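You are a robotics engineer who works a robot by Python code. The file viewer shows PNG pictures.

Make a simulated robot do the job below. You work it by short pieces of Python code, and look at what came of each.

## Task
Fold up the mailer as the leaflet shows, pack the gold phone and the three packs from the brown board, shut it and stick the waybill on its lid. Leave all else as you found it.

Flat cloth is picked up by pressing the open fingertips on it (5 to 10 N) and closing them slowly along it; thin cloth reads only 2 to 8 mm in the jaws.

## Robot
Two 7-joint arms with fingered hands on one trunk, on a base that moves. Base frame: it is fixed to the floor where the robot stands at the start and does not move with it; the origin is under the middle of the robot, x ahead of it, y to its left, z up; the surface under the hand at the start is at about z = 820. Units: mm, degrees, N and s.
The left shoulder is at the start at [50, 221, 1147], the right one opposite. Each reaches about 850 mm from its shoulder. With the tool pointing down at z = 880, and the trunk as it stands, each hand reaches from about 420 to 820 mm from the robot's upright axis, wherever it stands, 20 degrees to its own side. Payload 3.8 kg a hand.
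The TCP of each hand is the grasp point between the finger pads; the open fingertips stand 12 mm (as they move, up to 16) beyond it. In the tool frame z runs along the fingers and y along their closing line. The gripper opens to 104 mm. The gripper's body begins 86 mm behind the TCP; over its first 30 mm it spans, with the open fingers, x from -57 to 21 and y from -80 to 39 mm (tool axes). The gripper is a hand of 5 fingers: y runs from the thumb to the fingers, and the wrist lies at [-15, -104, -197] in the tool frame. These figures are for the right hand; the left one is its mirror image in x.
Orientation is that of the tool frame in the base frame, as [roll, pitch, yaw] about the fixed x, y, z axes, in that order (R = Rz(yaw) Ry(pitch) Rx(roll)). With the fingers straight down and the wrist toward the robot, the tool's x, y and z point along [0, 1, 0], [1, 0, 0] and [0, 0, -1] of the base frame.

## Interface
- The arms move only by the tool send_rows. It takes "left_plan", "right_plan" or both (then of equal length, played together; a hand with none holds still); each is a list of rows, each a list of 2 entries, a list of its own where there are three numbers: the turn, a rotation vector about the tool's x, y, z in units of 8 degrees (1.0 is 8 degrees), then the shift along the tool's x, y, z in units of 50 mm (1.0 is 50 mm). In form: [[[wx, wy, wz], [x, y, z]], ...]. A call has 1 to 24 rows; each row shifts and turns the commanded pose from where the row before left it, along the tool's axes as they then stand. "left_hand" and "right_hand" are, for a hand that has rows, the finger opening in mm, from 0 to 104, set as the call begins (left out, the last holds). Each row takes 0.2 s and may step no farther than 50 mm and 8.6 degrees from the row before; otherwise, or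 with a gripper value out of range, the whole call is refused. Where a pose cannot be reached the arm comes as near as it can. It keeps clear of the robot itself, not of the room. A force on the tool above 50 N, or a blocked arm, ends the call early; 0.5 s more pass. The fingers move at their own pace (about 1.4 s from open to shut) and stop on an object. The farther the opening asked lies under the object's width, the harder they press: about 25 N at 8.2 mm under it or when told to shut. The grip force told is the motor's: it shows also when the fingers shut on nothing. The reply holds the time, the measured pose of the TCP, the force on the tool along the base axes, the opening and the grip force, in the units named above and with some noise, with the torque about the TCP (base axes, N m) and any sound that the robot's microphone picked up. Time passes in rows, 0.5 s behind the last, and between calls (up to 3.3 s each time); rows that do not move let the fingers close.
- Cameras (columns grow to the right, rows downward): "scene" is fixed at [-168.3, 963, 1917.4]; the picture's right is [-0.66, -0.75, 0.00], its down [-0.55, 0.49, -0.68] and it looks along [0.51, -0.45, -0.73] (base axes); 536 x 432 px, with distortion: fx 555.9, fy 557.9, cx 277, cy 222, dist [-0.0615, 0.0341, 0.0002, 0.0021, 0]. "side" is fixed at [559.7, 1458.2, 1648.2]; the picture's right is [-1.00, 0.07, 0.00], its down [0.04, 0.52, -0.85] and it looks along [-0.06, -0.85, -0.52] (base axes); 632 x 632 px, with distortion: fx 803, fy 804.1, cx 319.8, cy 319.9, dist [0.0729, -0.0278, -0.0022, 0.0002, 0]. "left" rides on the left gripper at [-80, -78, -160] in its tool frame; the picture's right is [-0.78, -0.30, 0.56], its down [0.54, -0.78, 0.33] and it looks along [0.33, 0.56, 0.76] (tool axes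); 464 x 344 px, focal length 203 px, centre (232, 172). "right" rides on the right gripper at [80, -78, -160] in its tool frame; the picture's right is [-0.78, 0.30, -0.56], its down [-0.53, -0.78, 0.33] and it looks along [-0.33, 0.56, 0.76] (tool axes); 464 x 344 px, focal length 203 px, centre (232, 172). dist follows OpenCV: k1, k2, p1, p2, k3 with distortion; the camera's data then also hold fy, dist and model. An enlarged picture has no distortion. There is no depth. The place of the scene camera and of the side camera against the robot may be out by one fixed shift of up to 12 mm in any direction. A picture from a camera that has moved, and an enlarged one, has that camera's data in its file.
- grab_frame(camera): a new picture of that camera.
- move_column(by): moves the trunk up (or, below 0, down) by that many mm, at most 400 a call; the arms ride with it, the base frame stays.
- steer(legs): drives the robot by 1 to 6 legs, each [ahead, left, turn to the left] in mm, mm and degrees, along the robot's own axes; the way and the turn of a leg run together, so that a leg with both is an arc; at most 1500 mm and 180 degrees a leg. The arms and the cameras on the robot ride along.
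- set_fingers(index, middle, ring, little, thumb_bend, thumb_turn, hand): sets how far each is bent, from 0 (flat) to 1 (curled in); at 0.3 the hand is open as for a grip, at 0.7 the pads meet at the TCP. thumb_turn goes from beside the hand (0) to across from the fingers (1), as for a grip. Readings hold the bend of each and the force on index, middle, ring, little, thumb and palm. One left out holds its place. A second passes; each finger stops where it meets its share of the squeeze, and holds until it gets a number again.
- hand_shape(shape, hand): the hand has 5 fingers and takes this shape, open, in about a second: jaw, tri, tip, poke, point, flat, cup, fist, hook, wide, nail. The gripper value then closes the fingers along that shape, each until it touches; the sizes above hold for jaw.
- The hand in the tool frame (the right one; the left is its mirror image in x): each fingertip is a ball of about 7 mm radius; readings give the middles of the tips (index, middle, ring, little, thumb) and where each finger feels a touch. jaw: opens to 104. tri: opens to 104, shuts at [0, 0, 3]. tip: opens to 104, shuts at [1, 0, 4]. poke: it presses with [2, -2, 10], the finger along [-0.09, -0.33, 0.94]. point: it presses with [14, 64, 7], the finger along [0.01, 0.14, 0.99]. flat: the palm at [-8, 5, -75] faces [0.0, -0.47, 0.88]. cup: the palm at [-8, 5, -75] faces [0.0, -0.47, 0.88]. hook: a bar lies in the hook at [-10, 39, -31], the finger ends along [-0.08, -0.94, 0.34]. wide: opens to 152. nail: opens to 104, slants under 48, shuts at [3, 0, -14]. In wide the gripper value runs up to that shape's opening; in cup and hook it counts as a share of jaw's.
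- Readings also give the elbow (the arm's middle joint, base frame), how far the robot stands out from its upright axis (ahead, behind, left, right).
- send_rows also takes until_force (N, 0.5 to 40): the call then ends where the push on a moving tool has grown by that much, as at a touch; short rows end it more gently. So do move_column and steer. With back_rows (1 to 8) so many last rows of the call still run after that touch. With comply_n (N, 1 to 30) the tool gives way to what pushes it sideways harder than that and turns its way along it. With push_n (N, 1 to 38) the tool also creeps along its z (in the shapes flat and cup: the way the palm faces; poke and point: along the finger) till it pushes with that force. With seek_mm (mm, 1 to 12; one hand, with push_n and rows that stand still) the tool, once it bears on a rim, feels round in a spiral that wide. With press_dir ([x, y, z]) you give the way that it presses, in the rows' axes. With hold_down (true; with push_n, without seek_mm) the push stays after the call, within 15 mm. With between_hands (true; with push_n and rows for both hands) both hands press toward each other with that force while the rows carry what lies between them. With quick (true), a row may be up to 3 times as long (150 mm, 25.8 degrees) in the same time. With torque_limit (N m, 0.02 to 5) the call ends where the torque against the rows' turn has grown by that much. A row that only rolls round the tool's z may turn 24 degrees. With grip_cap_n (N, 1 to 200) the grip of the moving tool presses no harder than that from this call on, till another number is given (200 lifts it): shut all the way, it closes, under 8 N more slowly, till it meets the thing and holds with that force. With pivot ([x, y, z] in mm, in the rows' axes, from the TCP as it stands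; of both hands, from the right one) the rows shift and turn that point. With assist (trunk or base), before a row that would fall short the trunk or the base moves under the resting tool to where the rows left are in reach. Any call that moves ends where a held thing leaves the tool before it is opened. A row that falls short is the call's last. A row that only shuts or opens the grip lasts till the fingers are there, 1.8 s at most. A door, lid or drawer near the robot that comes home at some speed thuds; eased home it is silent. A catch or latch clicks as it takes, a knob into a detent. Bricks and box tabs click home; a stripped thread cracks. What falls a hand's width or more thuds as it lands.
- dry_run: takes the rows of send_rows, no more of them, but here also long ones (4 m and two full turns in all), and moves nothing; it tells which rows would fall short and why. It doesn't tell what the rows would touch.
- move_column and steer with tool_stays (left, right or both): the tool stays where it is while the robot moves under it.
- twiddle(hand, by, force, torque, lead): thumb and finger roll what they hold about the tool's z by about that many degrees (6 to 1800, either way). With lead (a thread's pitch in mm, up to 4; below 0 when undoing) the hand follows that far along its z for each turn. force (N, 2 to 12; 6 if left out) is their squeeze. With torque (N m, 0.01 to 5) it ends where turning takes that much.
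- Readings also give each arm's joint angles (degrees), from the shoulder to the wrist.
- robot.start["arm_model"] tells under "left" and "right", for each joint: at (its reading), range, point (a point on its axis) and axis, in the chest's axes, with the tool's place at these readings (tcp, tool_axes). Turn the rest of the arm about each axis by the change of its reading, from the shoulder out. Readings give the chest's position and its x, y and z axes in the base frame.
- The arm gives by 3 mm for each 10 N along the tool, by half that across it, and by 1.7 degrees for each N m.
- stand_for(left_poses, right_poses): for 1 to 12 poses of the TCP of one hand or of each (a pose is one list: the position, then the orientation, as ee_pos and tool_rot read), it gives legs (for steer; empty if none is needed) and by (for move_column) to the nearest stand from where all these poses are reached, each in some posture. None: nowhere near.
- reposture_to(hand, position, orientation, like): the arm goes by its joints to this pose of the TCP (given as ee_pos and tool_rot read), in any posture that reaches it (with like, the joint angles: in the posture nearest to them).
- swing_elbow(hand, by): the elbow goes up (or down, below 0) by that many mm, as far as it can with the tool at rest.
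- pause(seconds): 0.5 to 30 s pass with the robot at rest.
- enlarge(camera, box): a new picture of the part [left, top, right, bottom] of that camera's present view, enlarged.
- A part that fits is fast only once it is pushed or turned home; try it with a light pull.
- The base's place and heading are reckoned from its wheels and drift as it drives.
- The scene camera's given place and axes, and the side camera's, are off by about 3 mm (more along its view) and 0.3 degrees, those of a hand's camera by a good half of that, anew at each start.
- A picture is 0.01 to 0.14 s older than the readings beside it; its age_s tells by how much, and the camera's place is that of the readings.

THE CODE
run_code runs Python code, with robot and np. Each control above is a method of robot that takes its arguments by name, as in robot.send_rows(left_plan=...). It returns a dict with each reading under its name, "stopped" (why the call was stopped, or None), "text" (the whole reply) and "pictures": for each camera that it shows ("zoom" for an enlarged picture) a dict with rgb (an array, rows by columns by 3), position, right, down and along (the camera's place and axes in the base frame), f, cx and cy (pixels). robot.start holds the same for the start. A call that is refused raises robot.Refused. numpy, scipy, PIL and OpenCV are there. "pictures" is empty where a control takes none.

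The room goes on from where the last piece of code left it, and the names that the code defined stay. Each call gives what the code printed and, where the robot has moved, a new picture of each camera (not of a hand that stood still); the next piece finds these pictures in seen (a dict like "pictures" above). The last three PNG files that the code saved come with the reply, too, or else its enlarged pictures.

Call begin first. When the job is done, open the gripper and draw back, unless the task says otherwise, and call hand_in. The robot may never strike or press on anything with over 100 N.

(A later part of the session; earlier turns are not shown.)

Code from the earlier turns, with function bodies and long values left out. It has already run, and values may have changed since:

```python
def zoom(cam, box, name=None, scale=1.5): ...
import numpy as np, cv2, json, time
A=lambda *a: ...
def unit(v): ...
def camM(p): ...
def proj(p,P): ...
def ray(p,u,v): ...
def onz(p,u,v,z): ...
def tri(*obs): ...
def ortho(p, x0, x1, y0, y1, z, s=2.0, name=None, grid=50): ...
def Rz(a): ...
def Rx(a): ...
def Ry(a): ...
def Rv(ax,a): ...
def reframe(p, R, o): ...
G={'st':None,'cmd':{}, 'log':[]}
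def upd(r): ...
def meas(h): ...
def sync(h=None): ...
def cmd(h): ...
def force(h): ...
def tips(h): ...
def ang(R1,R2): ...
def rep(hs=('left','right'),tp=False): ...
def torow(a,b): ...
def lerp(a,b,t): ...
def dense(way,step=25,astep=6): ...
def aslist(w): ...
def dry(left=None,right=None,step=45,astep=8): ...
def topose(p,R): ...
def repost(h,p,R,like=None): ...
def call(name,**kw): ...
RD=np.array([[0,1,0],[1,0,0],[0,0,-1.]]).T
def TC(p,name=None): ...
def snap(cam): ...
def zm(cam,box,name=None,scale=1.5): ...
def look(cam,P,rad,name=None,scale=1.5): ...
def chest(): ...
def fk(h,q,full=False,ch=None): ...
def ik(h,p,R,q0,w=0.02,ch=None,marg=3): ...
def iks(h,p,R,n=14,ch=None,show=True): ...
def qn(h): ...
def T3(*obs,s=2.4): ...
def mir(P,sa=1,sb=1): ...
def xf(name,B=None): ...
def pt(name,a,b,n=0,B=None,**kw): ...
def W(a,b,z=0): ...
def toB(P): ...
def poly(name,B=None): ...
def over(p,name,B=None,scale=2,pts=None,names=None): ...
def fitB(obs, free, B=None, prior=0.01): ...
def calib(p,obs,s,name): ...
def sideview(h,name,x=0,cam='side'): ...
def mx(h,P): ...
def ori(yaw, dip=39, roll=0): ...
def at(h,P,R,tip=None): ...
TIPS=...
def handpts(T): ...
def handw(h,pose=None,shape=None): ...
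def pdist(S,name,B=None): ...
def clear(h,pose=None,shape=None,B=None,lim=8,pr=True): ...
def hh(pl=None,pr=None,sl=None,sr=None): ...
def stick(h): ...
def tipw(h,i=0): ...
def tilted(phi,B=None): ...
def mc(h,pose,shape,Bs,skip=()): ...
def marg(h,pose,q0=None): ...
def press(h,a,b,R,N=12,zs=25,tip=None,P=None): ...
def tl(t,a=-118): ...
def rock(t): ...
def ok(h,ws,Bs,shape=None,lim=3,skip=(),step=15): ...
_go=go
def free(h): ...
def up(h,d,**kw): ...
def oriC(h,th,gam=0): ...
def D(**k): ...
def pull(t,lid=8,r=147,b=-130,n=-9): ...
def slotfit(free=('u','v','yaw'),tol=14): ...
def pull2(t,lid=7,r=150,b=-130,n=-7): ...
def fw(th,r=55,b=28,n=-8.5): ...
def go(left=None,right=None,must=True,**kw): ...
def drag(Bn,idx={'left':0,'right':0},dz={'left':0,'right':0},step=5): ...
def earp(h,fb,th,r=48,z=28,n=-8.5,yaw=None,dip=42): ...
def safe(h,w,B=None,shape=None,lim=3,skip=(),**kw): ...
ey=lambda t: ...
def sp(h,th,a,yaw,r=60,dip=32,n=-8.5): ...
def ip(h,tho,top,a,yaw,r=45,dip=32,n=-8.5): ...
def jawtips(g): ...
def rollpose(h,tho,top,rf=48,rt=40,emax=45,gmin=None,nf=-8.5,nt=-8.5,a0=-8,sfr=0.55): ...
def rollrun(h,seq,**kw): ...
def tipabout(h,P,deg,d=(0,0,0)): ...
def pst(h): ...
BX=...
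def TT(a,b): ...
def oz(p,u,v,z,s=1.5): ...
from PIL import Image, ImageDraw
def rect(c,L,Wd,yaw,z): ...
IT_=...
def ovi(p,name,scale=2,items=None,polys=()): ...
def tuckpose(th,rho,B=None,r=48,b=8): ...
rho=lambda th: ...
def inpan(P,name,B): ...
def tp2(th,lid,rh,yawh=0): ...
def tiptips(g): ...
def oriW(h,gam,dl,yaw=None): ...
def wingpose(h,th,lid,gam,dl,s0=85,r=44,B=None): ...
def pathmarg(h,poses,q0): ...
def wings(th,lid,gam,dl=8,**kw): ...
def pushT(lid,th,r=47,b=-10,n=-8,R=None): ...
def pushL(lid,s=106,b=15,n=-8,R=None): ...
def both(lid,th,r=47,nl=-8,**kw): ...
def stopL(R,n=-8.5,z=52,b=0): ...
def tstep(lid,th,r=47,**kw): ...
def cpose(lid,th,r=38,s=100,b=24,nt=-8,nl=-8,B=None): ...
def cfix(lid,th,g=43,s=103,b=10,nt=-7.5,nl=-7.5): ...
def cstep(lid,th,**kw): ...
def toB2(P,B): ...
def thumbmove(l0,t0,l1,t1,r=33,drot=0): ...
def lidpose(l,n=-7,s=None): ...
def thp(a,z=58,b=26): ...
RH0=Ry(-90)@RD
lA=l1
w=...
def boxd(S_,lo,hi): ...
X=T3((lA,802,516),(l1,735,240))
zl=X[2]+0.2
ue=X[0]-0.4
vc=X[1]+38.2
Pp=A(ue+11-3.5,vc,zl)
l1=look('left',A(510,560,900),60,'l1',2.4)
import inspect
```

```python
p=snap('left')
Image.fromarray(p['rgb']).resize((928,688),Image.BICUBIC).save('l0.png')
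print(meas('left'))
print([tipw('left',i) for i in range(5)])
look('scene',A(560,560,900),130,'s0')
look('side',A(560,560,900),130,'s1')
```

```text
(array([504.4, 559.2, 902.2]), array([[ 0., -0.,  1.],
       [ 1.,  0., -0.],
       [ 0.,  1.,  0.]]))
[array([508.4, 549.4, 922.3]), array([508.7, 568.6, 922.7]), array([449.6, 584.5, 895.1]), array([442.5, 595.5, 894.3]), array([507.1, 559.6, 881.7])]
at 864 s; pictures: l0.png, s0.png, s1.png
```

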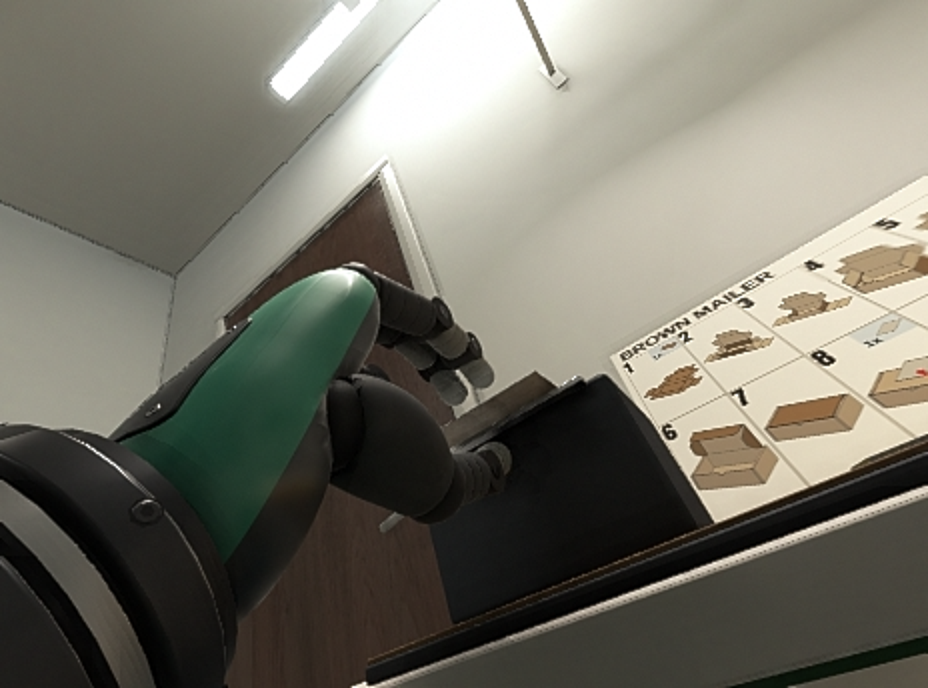

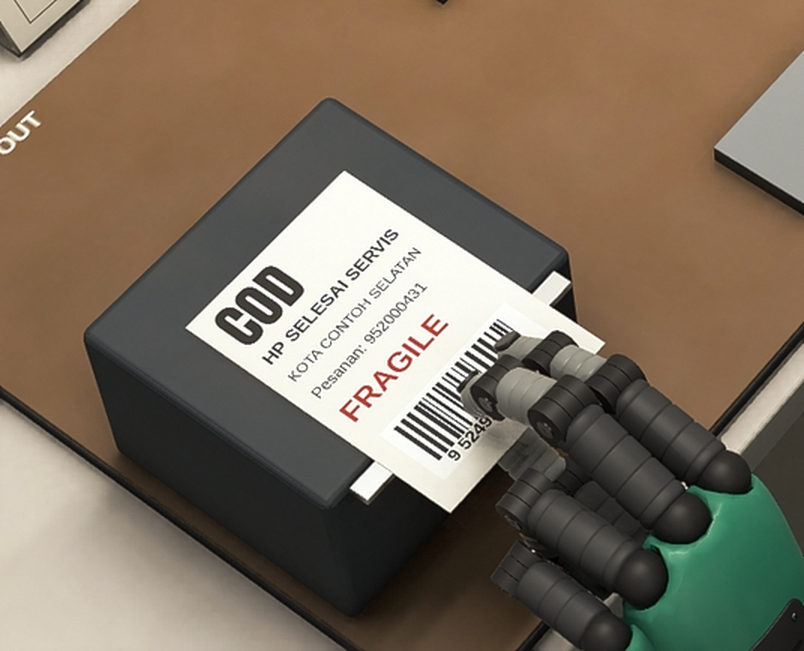

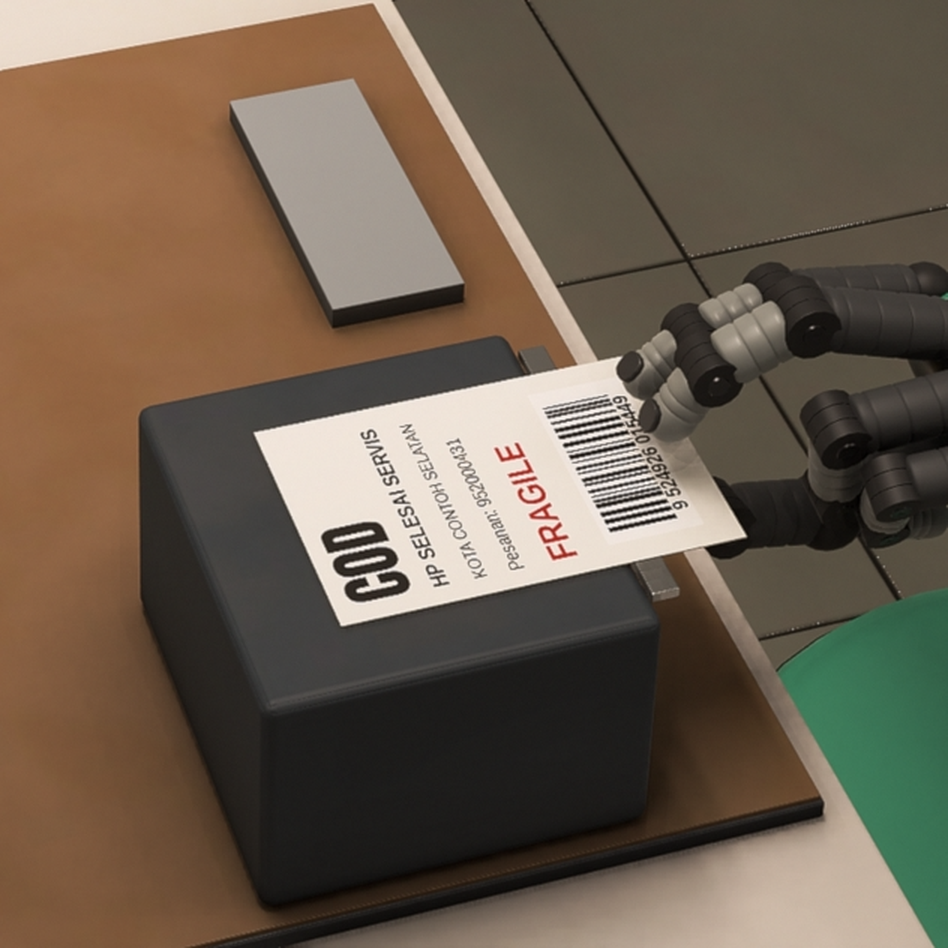

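```python
Pp=A(504,559.7,902.2)
r=go(left=(Pp,RH0),lg=0,hold=8,grip_cap_n=6)
rep(('left',),True)
p=snap('left')
Image.fromarray(p['rgb']).resize((928,688),Image.BICUBIC).save('l0.png')
look('scene',A(560,560,900),130,'s0')
look('side',A(560,560,900),130,'s1')
```

```text
left p [504.5 560.  903.5] err [0.5 0.3 1.3] 0.3deg F [ 0.5 -0.5  2.8] gap 0.0 gf 6.4 ff [3.9, 3.4, 0.0, 0.0, 4.2, 0.0]
left p [504.5 560.  903.5] err [0.5 0.3 1.3] 0.3deg F [ 0.5 -0.5  2.8] gap 0.0 gf 6.4 ff [3.9, 3.4, 0.0, 0.0, 4.2, 0.0]
   tips [[508.2, 551.2, 907.6], [508.5, 567.0, 908.6], [443.4, 584.8, 896.4], [437.4, 595.9, 895.6], [506.9, 559.3, 898.2]]
   q [34.7, 50.2, -95.8, 85.3, -92.7, -100.6, 144.4] elbow [ 185.8  737.6 1057.9]
at 866 s; pictures: scene, left, side, l0.png, s0.png, s1.png
```

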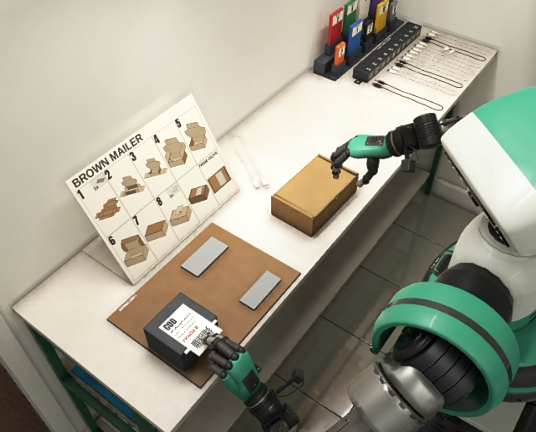

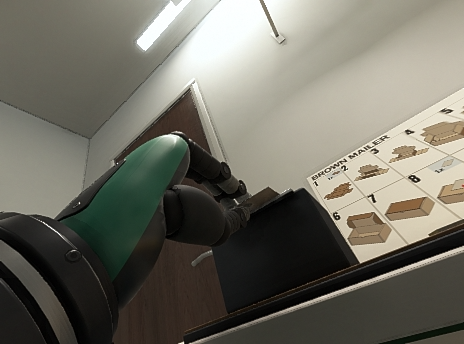

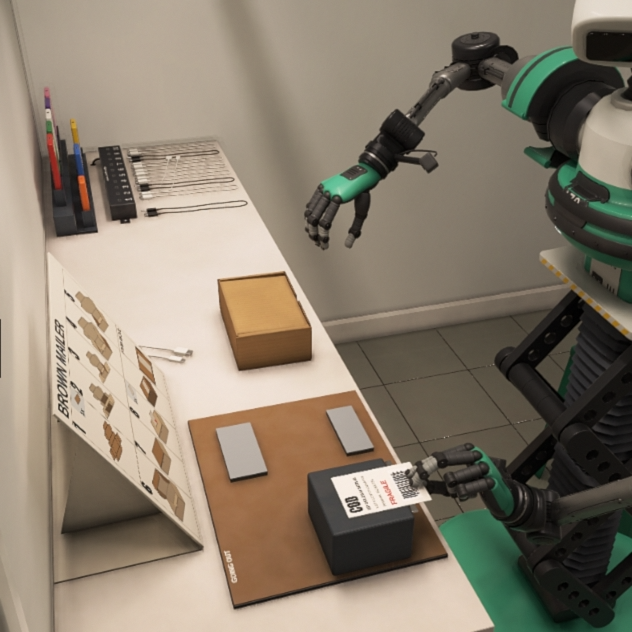

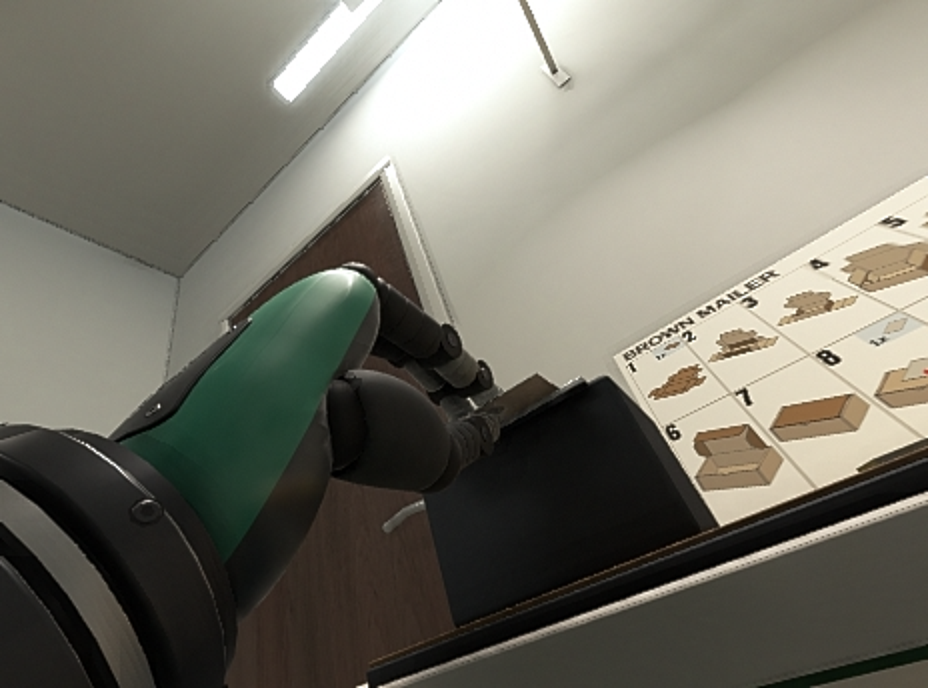

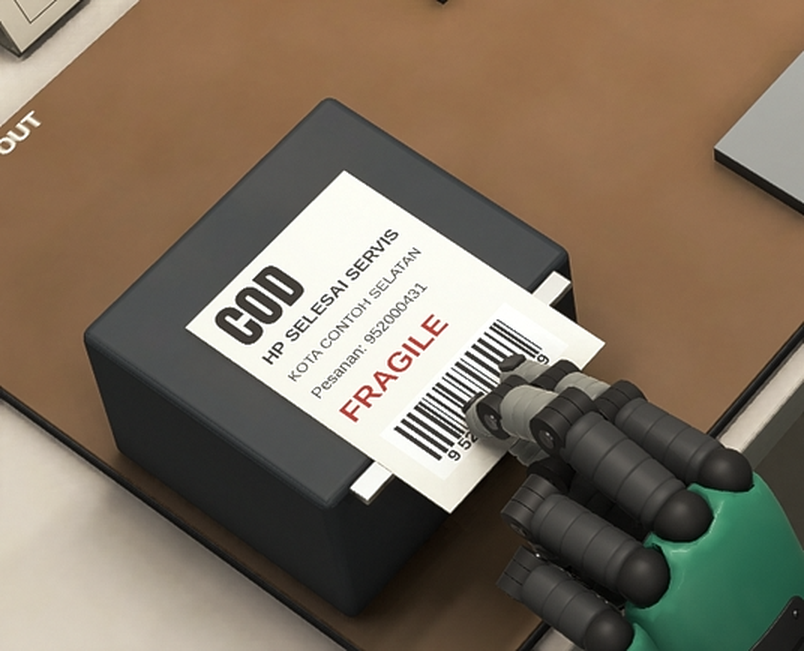

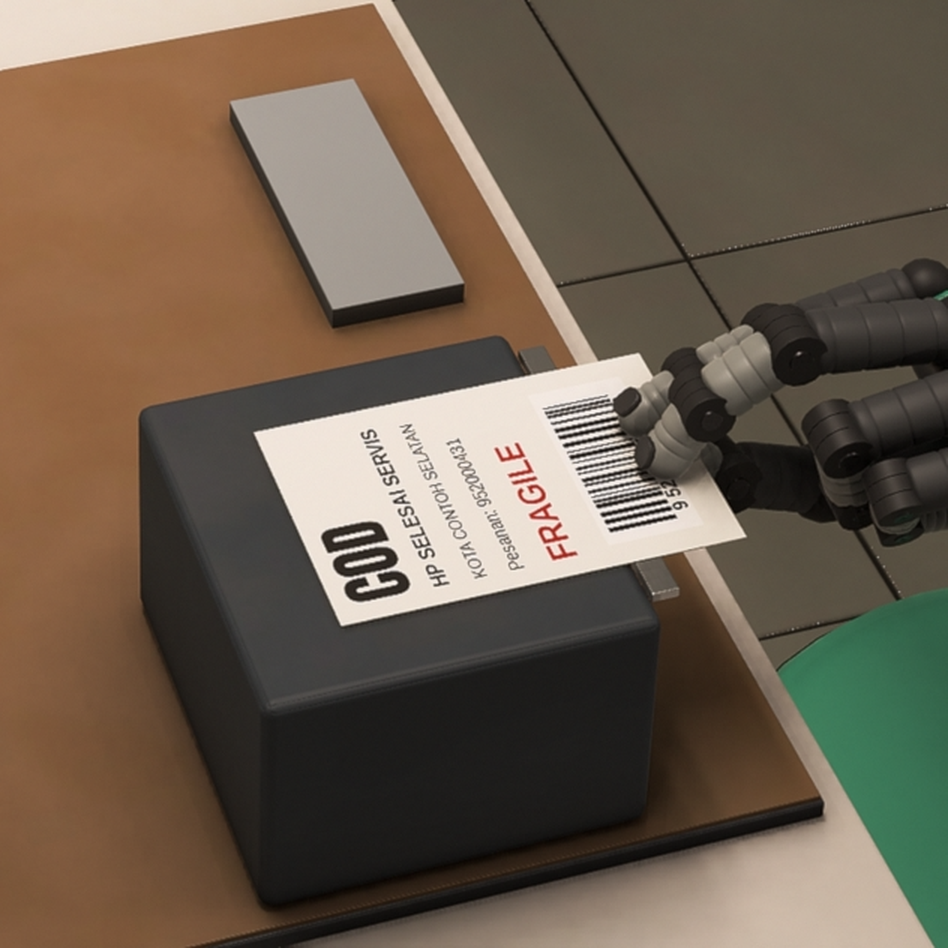

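```python
r=go(left=(Pp+A(0,0,1.5),RH0),lg=0,hold=4,grip_cap_n=10)
print(r['text'][:600])
r=go(left=(Pp+A(0,0,8),RH0),step=1.5,lg=0,until_force=7)
print(r['text'][:900])
look('side',A(560,560,900),130,'s1')
```

```text
left p [504.6 560.4 904.3] err [0.6 0.7 0.6] 0.1deg F [-0.5 -1.3  1.9] gap 0.0 gf 10.3 ff [5.6, 4.2, 0.0, 0.0, 7.8, 0.0]
time_s: 867.4
left_ee_pos: [373.6, 655.0, 904.3]
left_tool_rot: [89.9, 0.0, 102.4]
left_ft_force: [-0.2, -1.4, 1.9]
left_mean force: [0.56, -0.6, 1.99]
left_moment: [-0.02, -0.01, -0.01]
left_finger_gap: 0.0
left_gripper_force: 10.3
left_shape: tri
left_bend: [0.69, 0.71, 1.0, 1.0, 0.7, 1.0]
left_finger forces: [5.6, 4.2, 0.0, 0.0, 7.8, 0.0]
left_fingertips: [[-8.8, 4.0, 5.0], [8.7, 4.4, 4.0], [26.7, -5.2, -64.7], [37.1, -5.3, -70.0], [0.3, -6.9, 2.4]]
left_touch: [[-8.7, -1.8, 4.6], [9.3, -1.5, 3.9], -, -, [-0.2, -0.7, 2.0]]
left_joint angles: [34.7, 50.4, -95.8, 85.7, -92.7, -100.5, 144.2]
l
left p [503.4 559.9 912. ] err [-0.6  0.2  1.8] 0.2deg F [-0.1  0.3  0. ] gap 0.0 gf 10.4 ff [4.6, 4.1, 0.1, 0.0, 8.6, 0.0]
time_s: 868.8
left_ee_pos: [372.6, 654.3, 912.0]
left_tool_rot: [89.9, 0.0, 102.5]
left_ft_force: [-0.2, 0.3, 0.0]
left_moment: [-0.01, -0.02, -0.01]
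left_finger_gap: 0.0
left_gripper_force: 10.4
left_shape: tri
left_bend: [0.7, 0.71, 1.0, 1.0, 0.7, 1.0]
left_finger forces: [4.6, 4.1, 0.1, 0.0, 8.6, 0.0]
left_fingertips: [[-8.1, 4.5, 3.3], [8.7, 4.4, 4.0], [26.7, -5.2, -64.7], [37.1, -5.3, -70.0], [0.3, -6.9, 2.4]]
left_touch: [[-7.6, -1.5, 4.0], [8.8, -0.4, 3.5], -, -, [0.3, -1.3, 2.8]]
left_joint angles: [35.0, 51.5, -95.6, 87.6, -92.8, -100.0, 143.4]
left_elbow: [22.2, 766.5, 1062.3]
right_ee_pos: [441.1, 180.9, 1030.1]
right_tool_rot: [164.9, 0.0, 121.8]
right_ft_force: [-0.7, -0.3, -0.6]
right_moment: [0.0, -0.01, -0.01]
right_finger_gap: 42.9
right_gripper_force: 0.1
right_shape: jaw
right_bend: [0.53, 0.53, 0.54, 0.54, 0.53, 1.0]
right_finger forces: [0.0, 0.0, 0.0, 0.1, 0.0, 0.1]
at 869 s; pictures: scene, left, side, s1.png
```

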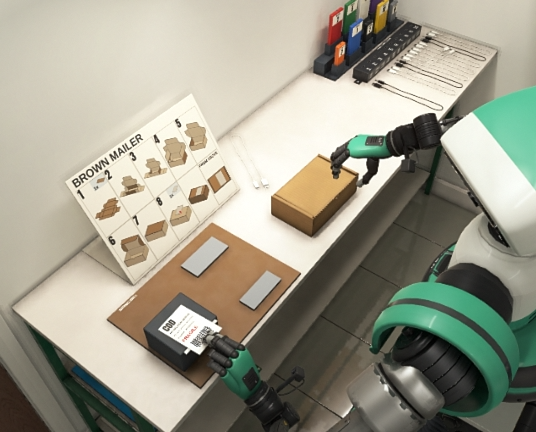

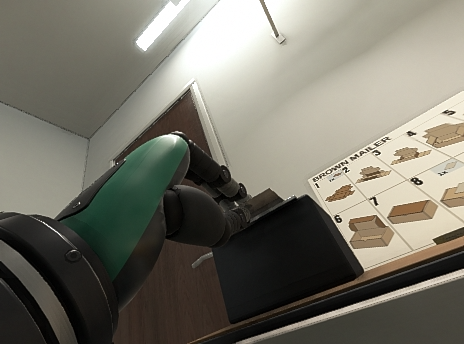

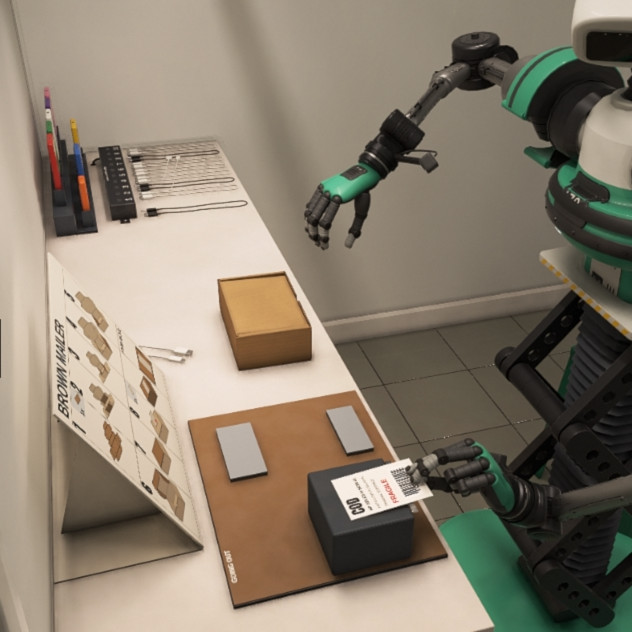

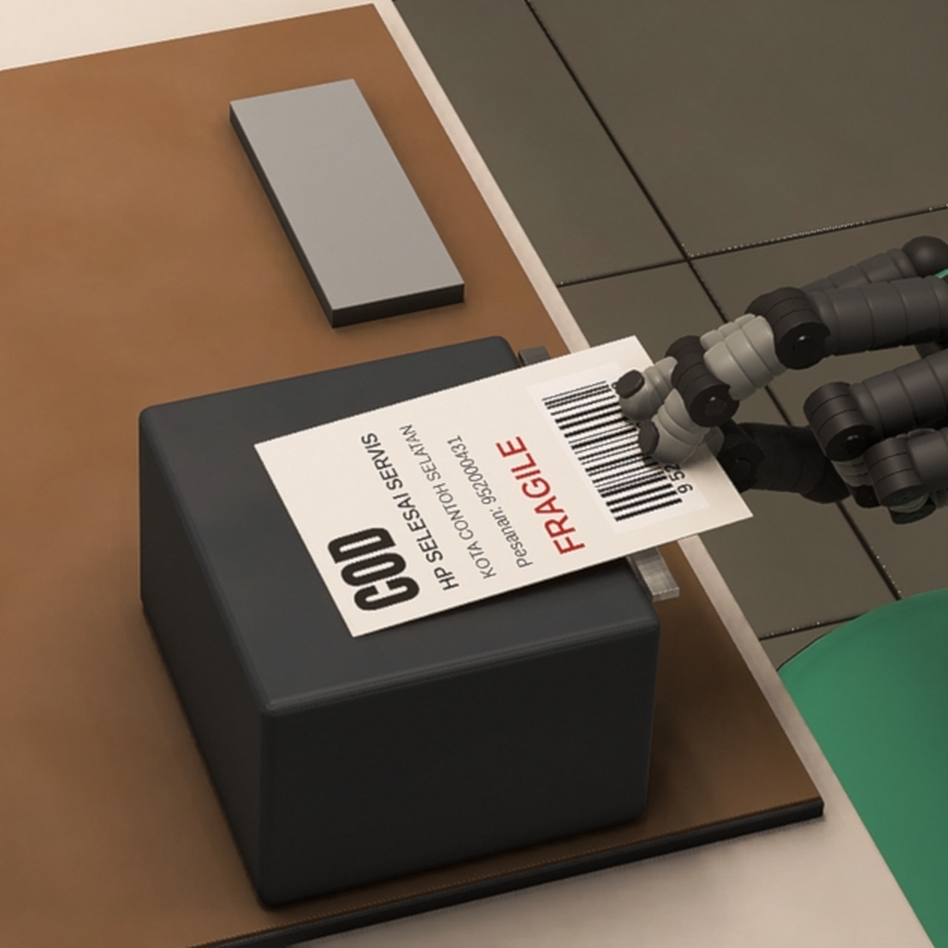

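```python
r=go(left=(Pp+A(0,0,35),RH0),step=4,lg=0)
print(r['text'][:600])
look('side',A(560,560,920),130,'s1')
look('scene',A(560,560,920),130,'s0')
```

```text
left p [502.1 561.  938.8] err [-1.9  1.3  1.6] 0.3deg F [ 0.5 -0.7  0.3] gap 0.0 gf 10.4 ff [4.4, 3.8, 0.0, 0.0, 8.1, 0.0]
time_s: 870.5
left_ee_pos: [371.1, 655.1, 938.8]
left_tool_rot: [90.0, 0.1, 102.6]
left_ft_force: [0.6, -0.6, 0.3]
left_moment: [-0.02, 0.01, 0.0]
left_finger_gap: 0.0
left_gripper_force: 10.4
left_shape: tri
left_bend: [0.7, 0.71, 1.0, 1.0, 0.7, 1.0]
left_finger forces: [4.4, 3.8, 0.0, 0.0, 8.1, 0.0]
left_fingertips: [[-8.2, 1.7, 4.0], [8.3, 4.1, 4.1], [26.7, -5.2, -64.7], [37.1, -5.3, -70.0], [-0.3, -6.7, 3.3]]
left_touch: [[-7.6, -1.8, 4.5], [8.6, -0.8, 2.2], -, -, [-0.3, -2.2, 3.5]]
left_joint angles: [36.1, 55.7, -94.8, 94.5, -92.9, -98.2, 140.6]
left_elbow: [19.2, 779.0, 1077.0]
right_ee
at 871 s; pictures: scene, left, side, s1.png, s0.png
```

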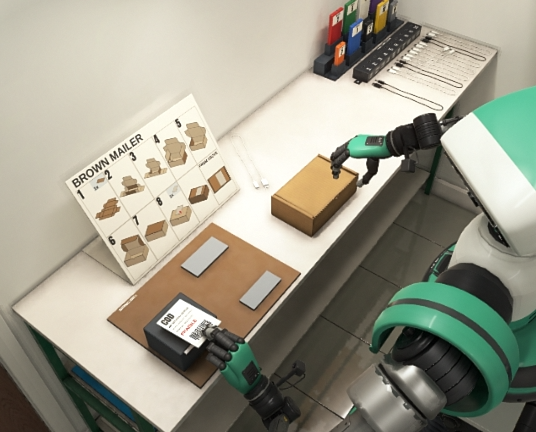

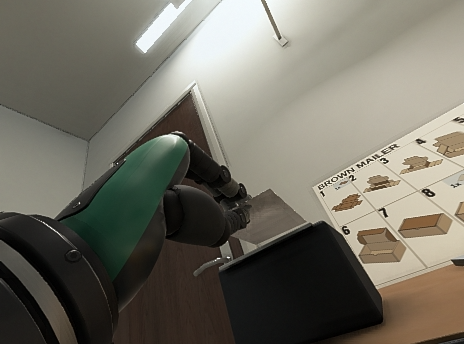

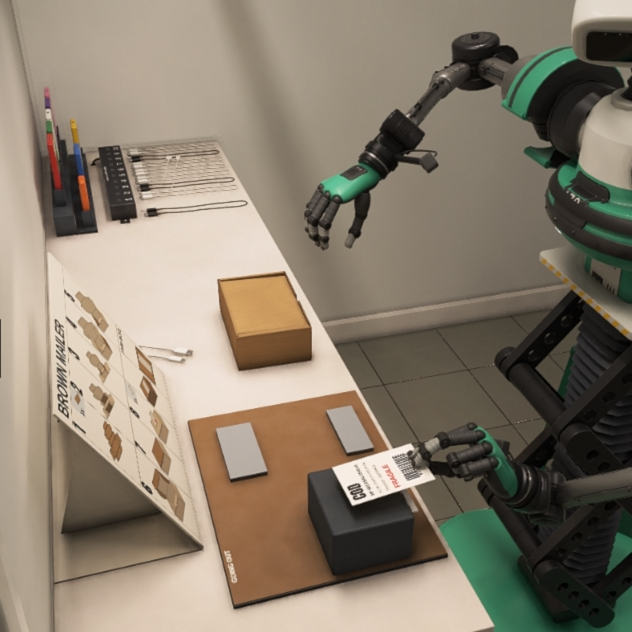

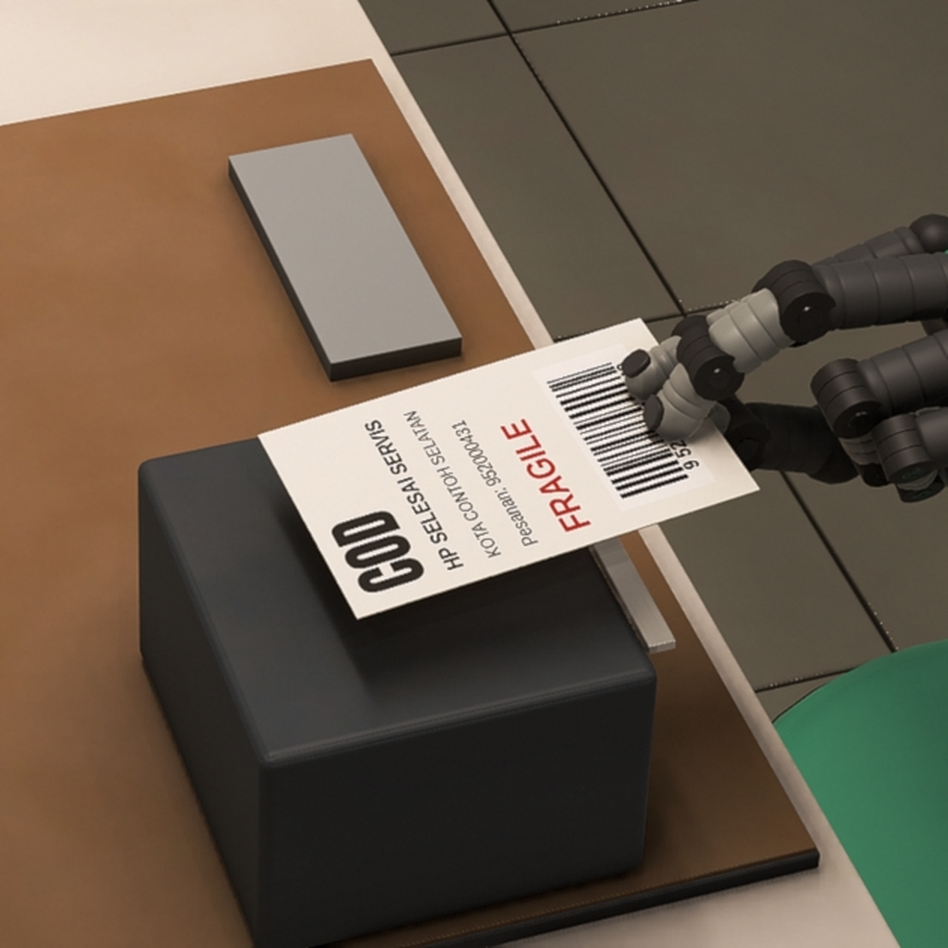

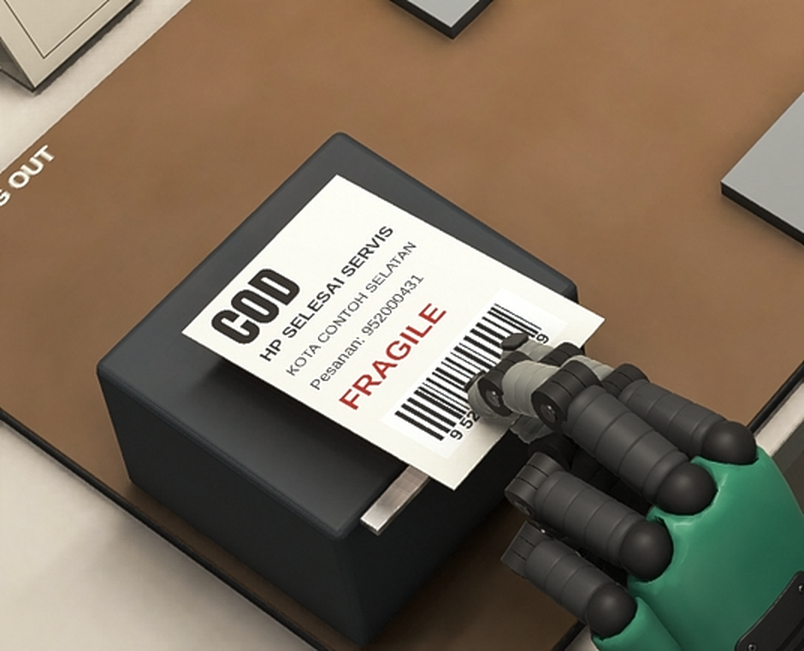

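```python
ps=look('side',A(560,560,920),130,'s1'); pc=look('scene',A(560,560,920),130,'s0')
print(ps['rgb'].shape,pc['rgb'].shape)
sd=[(258,437),(641,319),(759,490),(357,618)]
sc=[(337,176),(604,321),(453,489),(182,332)]
C=[T3((ps,*a),(pc,*b),s=1.5) for a,b in zip(sd,sc)]
C=np.array(C)
print(np.linalg.norm(C[0]-C[1]),np.linalg.norm(C[1]-C[2]),np.linalg.norm(C[2]-C[3]),np.linalg.norm(C[3]-C[0]))
ex=unit(C[0]-C[1]+C[3]-C[2]); ey=unit(C[2]-C[1]+C[3]-C[0]); print(ex,ey,np.degrees(np.arcsin(ex[2])),np.degrees(np.arctan2(ex[1],ex[0])),np.degrees(np.arcsin(ey[2])))
print(C.mean(0),meas('left')[0])
```

```text
(632, 632, 3) (434, 536, 3)
[614.4 533.6 925.3] [0.7, 0.7]
[500.4 528.3 936.2] [0.4, 0.4]
[497.  603.9 938.5] [0.6, 0.6]
[610.7 609.7 928.3] [0.8, 0.8]
114.7343490027423 75.71489090735929 114.28705636571401 76.18335982834891
[ 1.   0.  -0.1] [-0.  1.  0.] -5.273057724194832 2.801015604051579 2.011349808271155
[555.6 568.9 932.1] [502.1 561.  938.8]
at 871 s; pictures: s1.png, s0.png
```

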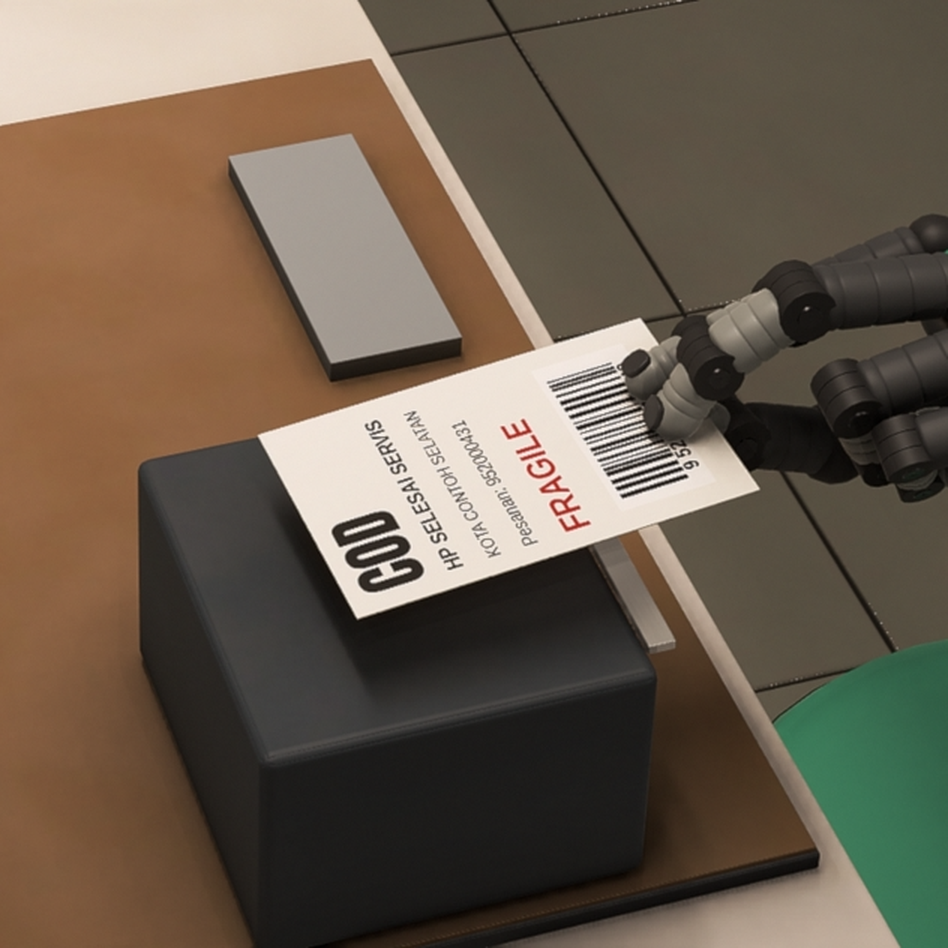

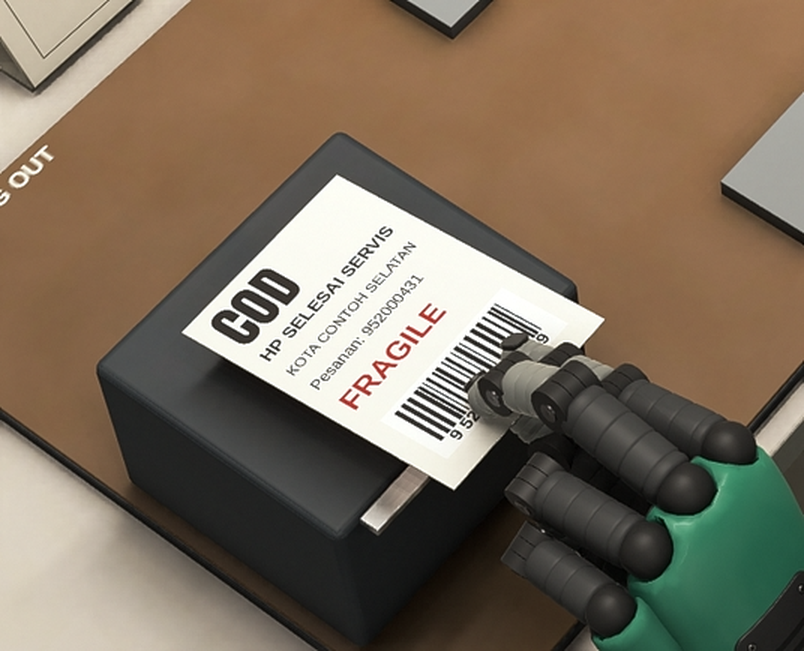

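```python
pl,Rl=meas('left')
# label pose in hand (camera-frame offset unknown ~ few mm)
LH={'c':Rl.T@(C.mean(0)-pl),'ex':Rl.T@ex,'ey':Rl.T@ey}
print(LH)
r=go(left=(Pp+A(-5,0,65),Ry(6)@RH0),step=8,lg=0)
print(r['text'][-900:])
print({k:np.round(v,1).tolist() for k,v in TIPS.items()})
look('scene',A(860,330,930),150,'s0')
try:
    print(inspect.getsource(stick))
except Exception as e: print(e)
```

```text
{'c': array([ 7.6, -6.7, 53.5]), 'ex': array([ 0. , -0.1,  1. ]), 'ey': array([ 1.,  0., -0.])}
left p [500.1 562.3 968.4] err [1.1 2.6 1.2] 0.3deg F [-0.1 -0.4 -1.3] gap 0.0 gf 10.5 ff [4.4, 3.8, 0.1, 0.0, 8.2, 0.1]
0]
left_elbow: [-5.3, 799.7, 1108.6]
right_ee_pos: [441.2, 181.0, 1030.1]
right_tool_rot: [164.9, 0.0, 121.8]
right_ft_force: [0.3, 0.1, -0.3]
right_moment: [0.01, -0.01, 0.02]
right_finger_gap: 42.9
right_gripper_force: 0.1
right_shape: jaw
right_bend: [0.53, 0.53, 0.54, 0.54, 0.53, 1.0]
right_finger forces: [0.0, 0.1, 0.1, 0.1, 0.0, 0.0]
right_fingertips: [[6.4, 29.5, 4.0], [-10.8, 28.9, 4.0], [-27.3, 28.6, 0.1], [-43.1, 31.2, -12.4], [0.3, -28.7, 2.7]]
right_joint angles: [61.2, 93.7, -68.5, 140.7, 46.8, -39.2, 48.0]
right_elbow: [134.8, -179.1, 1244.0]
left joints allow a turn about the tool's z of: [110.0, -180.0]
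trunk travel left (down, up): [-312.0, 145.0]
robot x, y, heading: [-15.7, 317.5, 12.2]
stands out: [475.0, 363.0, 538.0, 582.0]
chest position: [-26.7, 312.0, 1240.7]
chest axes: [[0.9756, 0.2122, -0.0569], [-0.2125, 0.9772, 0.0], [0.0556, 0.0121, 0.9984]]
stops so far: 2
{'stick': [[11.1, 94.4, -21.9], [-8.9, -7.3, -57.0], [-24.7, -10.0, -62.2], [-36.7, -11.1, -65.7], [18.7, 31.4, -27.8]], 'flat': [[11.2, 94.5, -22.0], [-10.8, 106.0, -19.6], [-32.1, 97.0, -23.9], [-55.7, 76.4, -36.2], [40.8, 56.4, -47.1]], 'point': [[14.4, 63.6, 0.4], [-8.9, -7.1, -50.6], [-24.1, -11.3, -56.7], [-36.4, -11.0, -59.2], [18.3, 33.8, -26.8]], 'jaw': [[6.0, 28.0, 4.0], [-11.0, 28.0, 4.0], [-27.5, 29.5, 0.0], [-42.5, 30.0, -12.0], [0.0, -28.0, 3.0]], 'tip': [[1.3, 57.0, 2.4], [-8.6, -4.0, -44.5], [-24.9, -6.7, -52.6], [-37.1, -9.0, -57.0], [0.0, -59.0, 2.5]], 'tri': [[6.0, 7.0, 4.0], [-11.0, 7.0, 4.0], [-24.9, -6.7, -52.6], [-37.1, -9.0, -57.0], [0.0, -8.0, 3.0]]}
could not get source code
at 872 s; pictures: scene, left, side, s0.png
```

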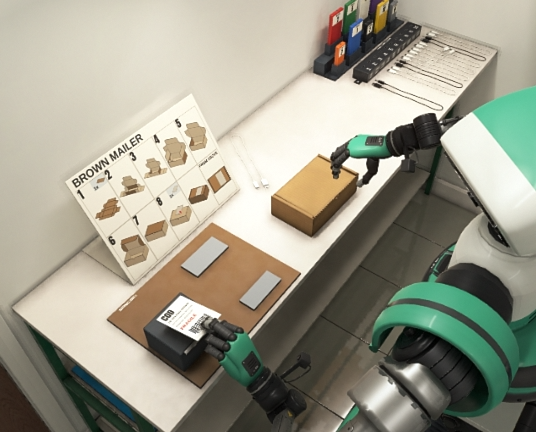

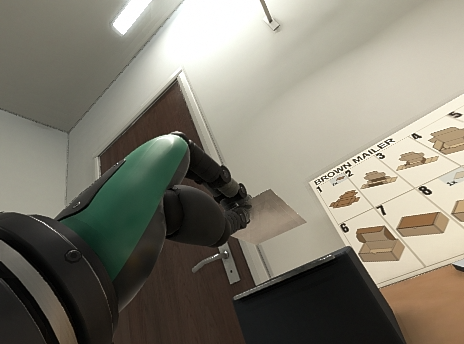

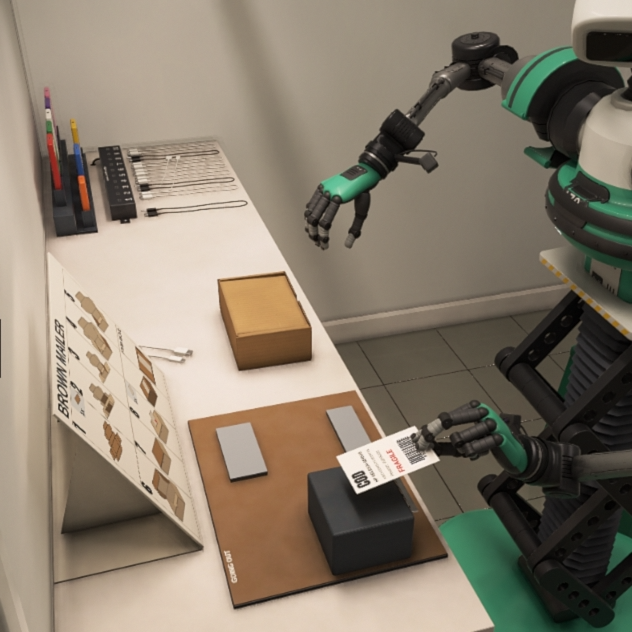

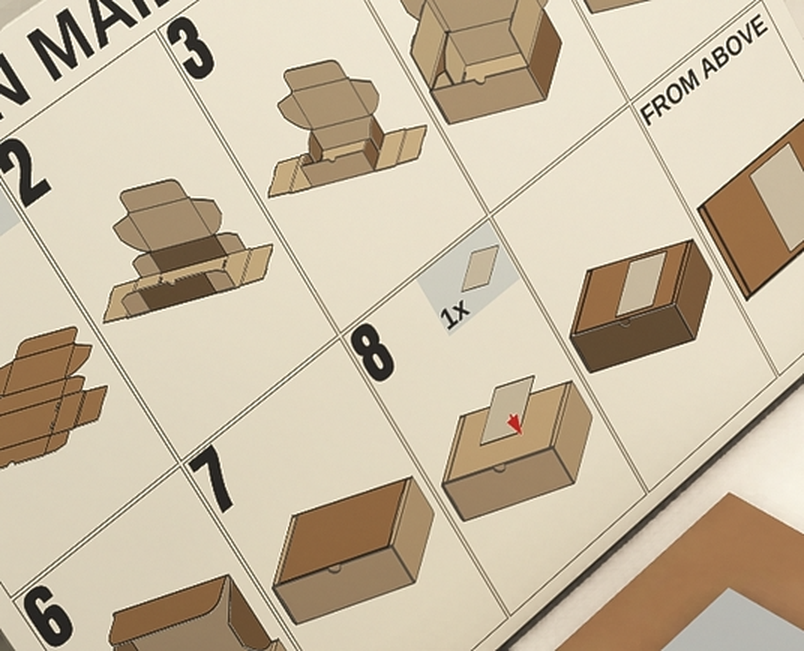

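```python
p=snap('side')
print(oz(p,400,332,0,1),oz(p,520,312,0,1))
for vr in (-60,-120,-180,-220):
    dv=313.6-vr
    Rt=Rz(-5)@Ry(13)@RH0
    t=dry(left=[(A(480,23+dv,975),Rt),(A(546,23+dv,960),Rt),(A(546,23+dv,922),Rt),(A(500,23+dv,922),Rt)])
    print(vr,'L',t[:200].replace('\n',' '))
    for yaw in (45,70,90):
        Rr=Rz(yaw)@Ry(-10)@RD
        t=dry(right=[(A(600,-60+dv,1000),Rr),(A(636,23+dv,960),Rr),(A(636,23+dv,905),Rr)])
        print('   R',yaw,t[:200].replace('\n',' '))
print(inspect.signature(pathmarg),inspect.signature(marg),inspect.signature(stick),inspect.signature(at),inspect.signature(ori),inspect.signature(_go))
```

```text
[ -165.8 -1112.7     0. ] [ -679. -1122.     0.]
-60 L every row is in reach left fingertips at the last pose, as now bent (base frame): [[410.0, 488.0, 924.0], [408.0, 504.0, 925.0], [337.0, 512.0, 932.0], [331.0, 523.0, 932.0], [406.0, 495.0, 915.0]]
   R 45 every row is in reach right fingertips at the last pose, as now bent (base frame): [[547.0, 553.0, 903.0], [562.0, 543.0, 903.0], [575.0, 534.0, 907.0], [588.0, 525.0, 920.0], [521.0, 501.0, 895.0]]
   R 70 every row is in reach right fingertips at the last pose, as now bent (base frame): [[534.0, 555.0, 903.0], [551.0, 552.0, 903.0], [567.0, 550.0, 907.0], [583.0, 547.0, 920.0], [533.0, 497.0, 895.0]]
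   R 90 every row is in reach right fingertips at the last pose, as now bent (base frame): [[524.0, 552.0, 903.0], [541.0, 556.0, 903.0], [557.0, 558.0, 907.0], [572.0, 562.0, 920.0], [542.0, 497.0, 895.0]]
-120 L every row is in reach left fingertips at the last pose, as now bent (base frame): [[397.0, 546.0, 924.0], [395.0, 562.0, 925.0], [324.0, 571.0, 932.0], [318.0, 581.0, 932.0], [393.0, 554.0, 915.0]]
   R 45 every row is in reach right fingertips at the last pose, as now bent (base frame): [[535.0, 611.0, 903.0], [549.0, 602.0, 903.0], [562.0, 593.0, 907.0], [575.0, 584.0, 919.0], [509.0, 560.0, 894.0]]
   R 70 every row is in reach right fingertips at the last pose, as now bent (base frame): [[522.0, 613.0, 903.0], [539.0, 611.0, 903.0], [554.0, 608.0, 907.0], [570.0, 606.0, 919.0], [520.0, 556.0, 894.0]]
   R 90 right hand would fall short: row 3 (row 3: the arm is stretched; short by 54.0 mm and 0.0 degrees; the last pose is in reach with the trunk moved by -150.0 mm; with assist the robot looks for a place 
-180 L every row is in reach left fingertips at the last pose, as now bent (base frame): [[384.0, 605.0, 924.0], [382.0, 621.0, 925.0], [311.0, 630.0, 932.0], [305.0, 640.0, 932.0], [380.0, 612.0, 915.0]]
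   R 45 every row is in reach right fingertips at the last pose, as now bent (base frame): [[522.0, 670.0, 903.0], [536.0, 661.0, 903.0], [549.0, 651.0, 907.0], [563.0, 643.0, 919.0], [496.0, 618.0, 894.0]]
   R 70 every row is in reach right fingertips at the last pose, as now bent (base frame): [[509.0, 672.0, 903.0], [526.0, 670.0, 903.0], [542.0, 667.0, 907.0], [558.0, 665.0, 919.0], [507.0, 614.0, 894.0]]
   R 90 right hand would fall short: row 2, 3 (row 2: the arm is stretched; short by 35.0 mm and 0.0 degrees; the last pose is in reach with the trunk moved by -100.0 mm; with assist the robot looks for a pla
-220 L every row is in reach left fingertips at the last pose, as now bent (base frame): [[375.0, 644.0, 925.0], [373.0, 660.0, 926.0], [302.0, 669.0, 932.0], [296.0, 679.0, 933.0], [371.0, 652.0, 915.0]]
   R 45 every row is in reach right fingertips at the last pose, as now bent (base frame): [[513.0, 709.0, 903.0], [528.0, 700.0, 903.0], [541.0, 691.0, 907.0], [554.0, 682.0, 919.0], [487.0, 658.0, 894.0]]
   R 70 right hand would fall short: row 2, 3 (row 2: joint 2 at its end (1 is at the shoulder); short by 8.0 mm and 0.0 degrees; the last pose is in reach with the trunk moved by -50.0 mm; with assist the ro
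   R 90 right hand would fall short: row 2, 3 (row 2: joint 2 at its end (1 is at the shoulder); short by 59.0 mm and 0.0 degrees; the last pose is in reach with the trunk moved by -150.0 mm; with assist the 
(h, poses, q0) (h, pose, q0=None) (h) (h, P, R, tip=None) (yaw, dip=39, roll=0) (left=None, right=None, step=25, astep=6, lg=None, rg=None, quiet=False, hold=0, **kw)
at 872 s; pictures: scene, side
```

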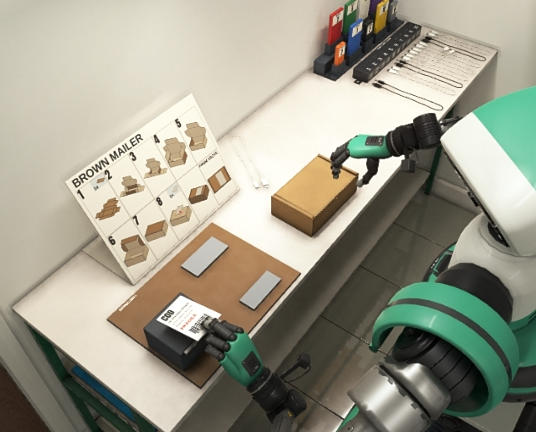

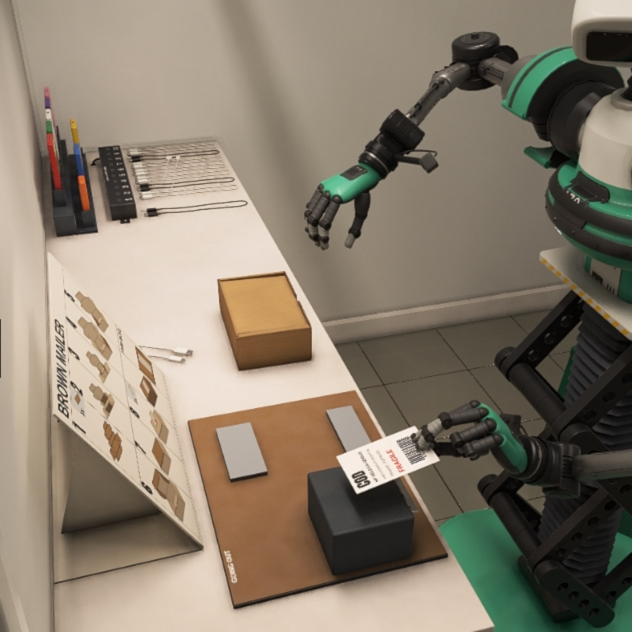

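```python
r=call('steer',legs=[[1,-390,0.1]]); sync()
print(r['text'][-420:]); print(r['stopped'])
rep()
```

```text
, [-43.1, 31.2, -12.4], [0.3, -28.7, 2.7]]
right_joint angles: [61.2, 93.7, -68.5, 140.7, 46.9, -39.2, 48.0]
right_elbow: [221.7, -550.3, 1241.7]
trunk travel left (down, up): [-312.0, 145.0]
robot x, y, heading: [69.8, -54.9, 12.1]
stands out: [475.0, 362.0, 540.0, 581.0]
chest position: [58.4, -57.7, 1240.0]
chest axes: [[0.975, 0.2147, -0.0568], [-0.2151, 0.9766, -0.0014], [0.0552, 0.0136, 0.9984]]
stops so far: 2
None
left p [502.  182.  968.2] err [0. 0. 0.] 0.0deg F [ 1.  -0.   0.4] gap 0.0 gf 10.7 ff [4.6, 3.9, 0.1, 0.0, 8.5, 0.1]
right p [ 475.7 -297.2 1030. ] err [0. 0. 0.] 0.0deg F [-0.3  0.1  0.1] gap 42.9 gf 0.1 ff [0.1, 0.0, 0.1, 0.0, 0.0, 0.0]
at 875 s; pictures: scene, right, left, side
```

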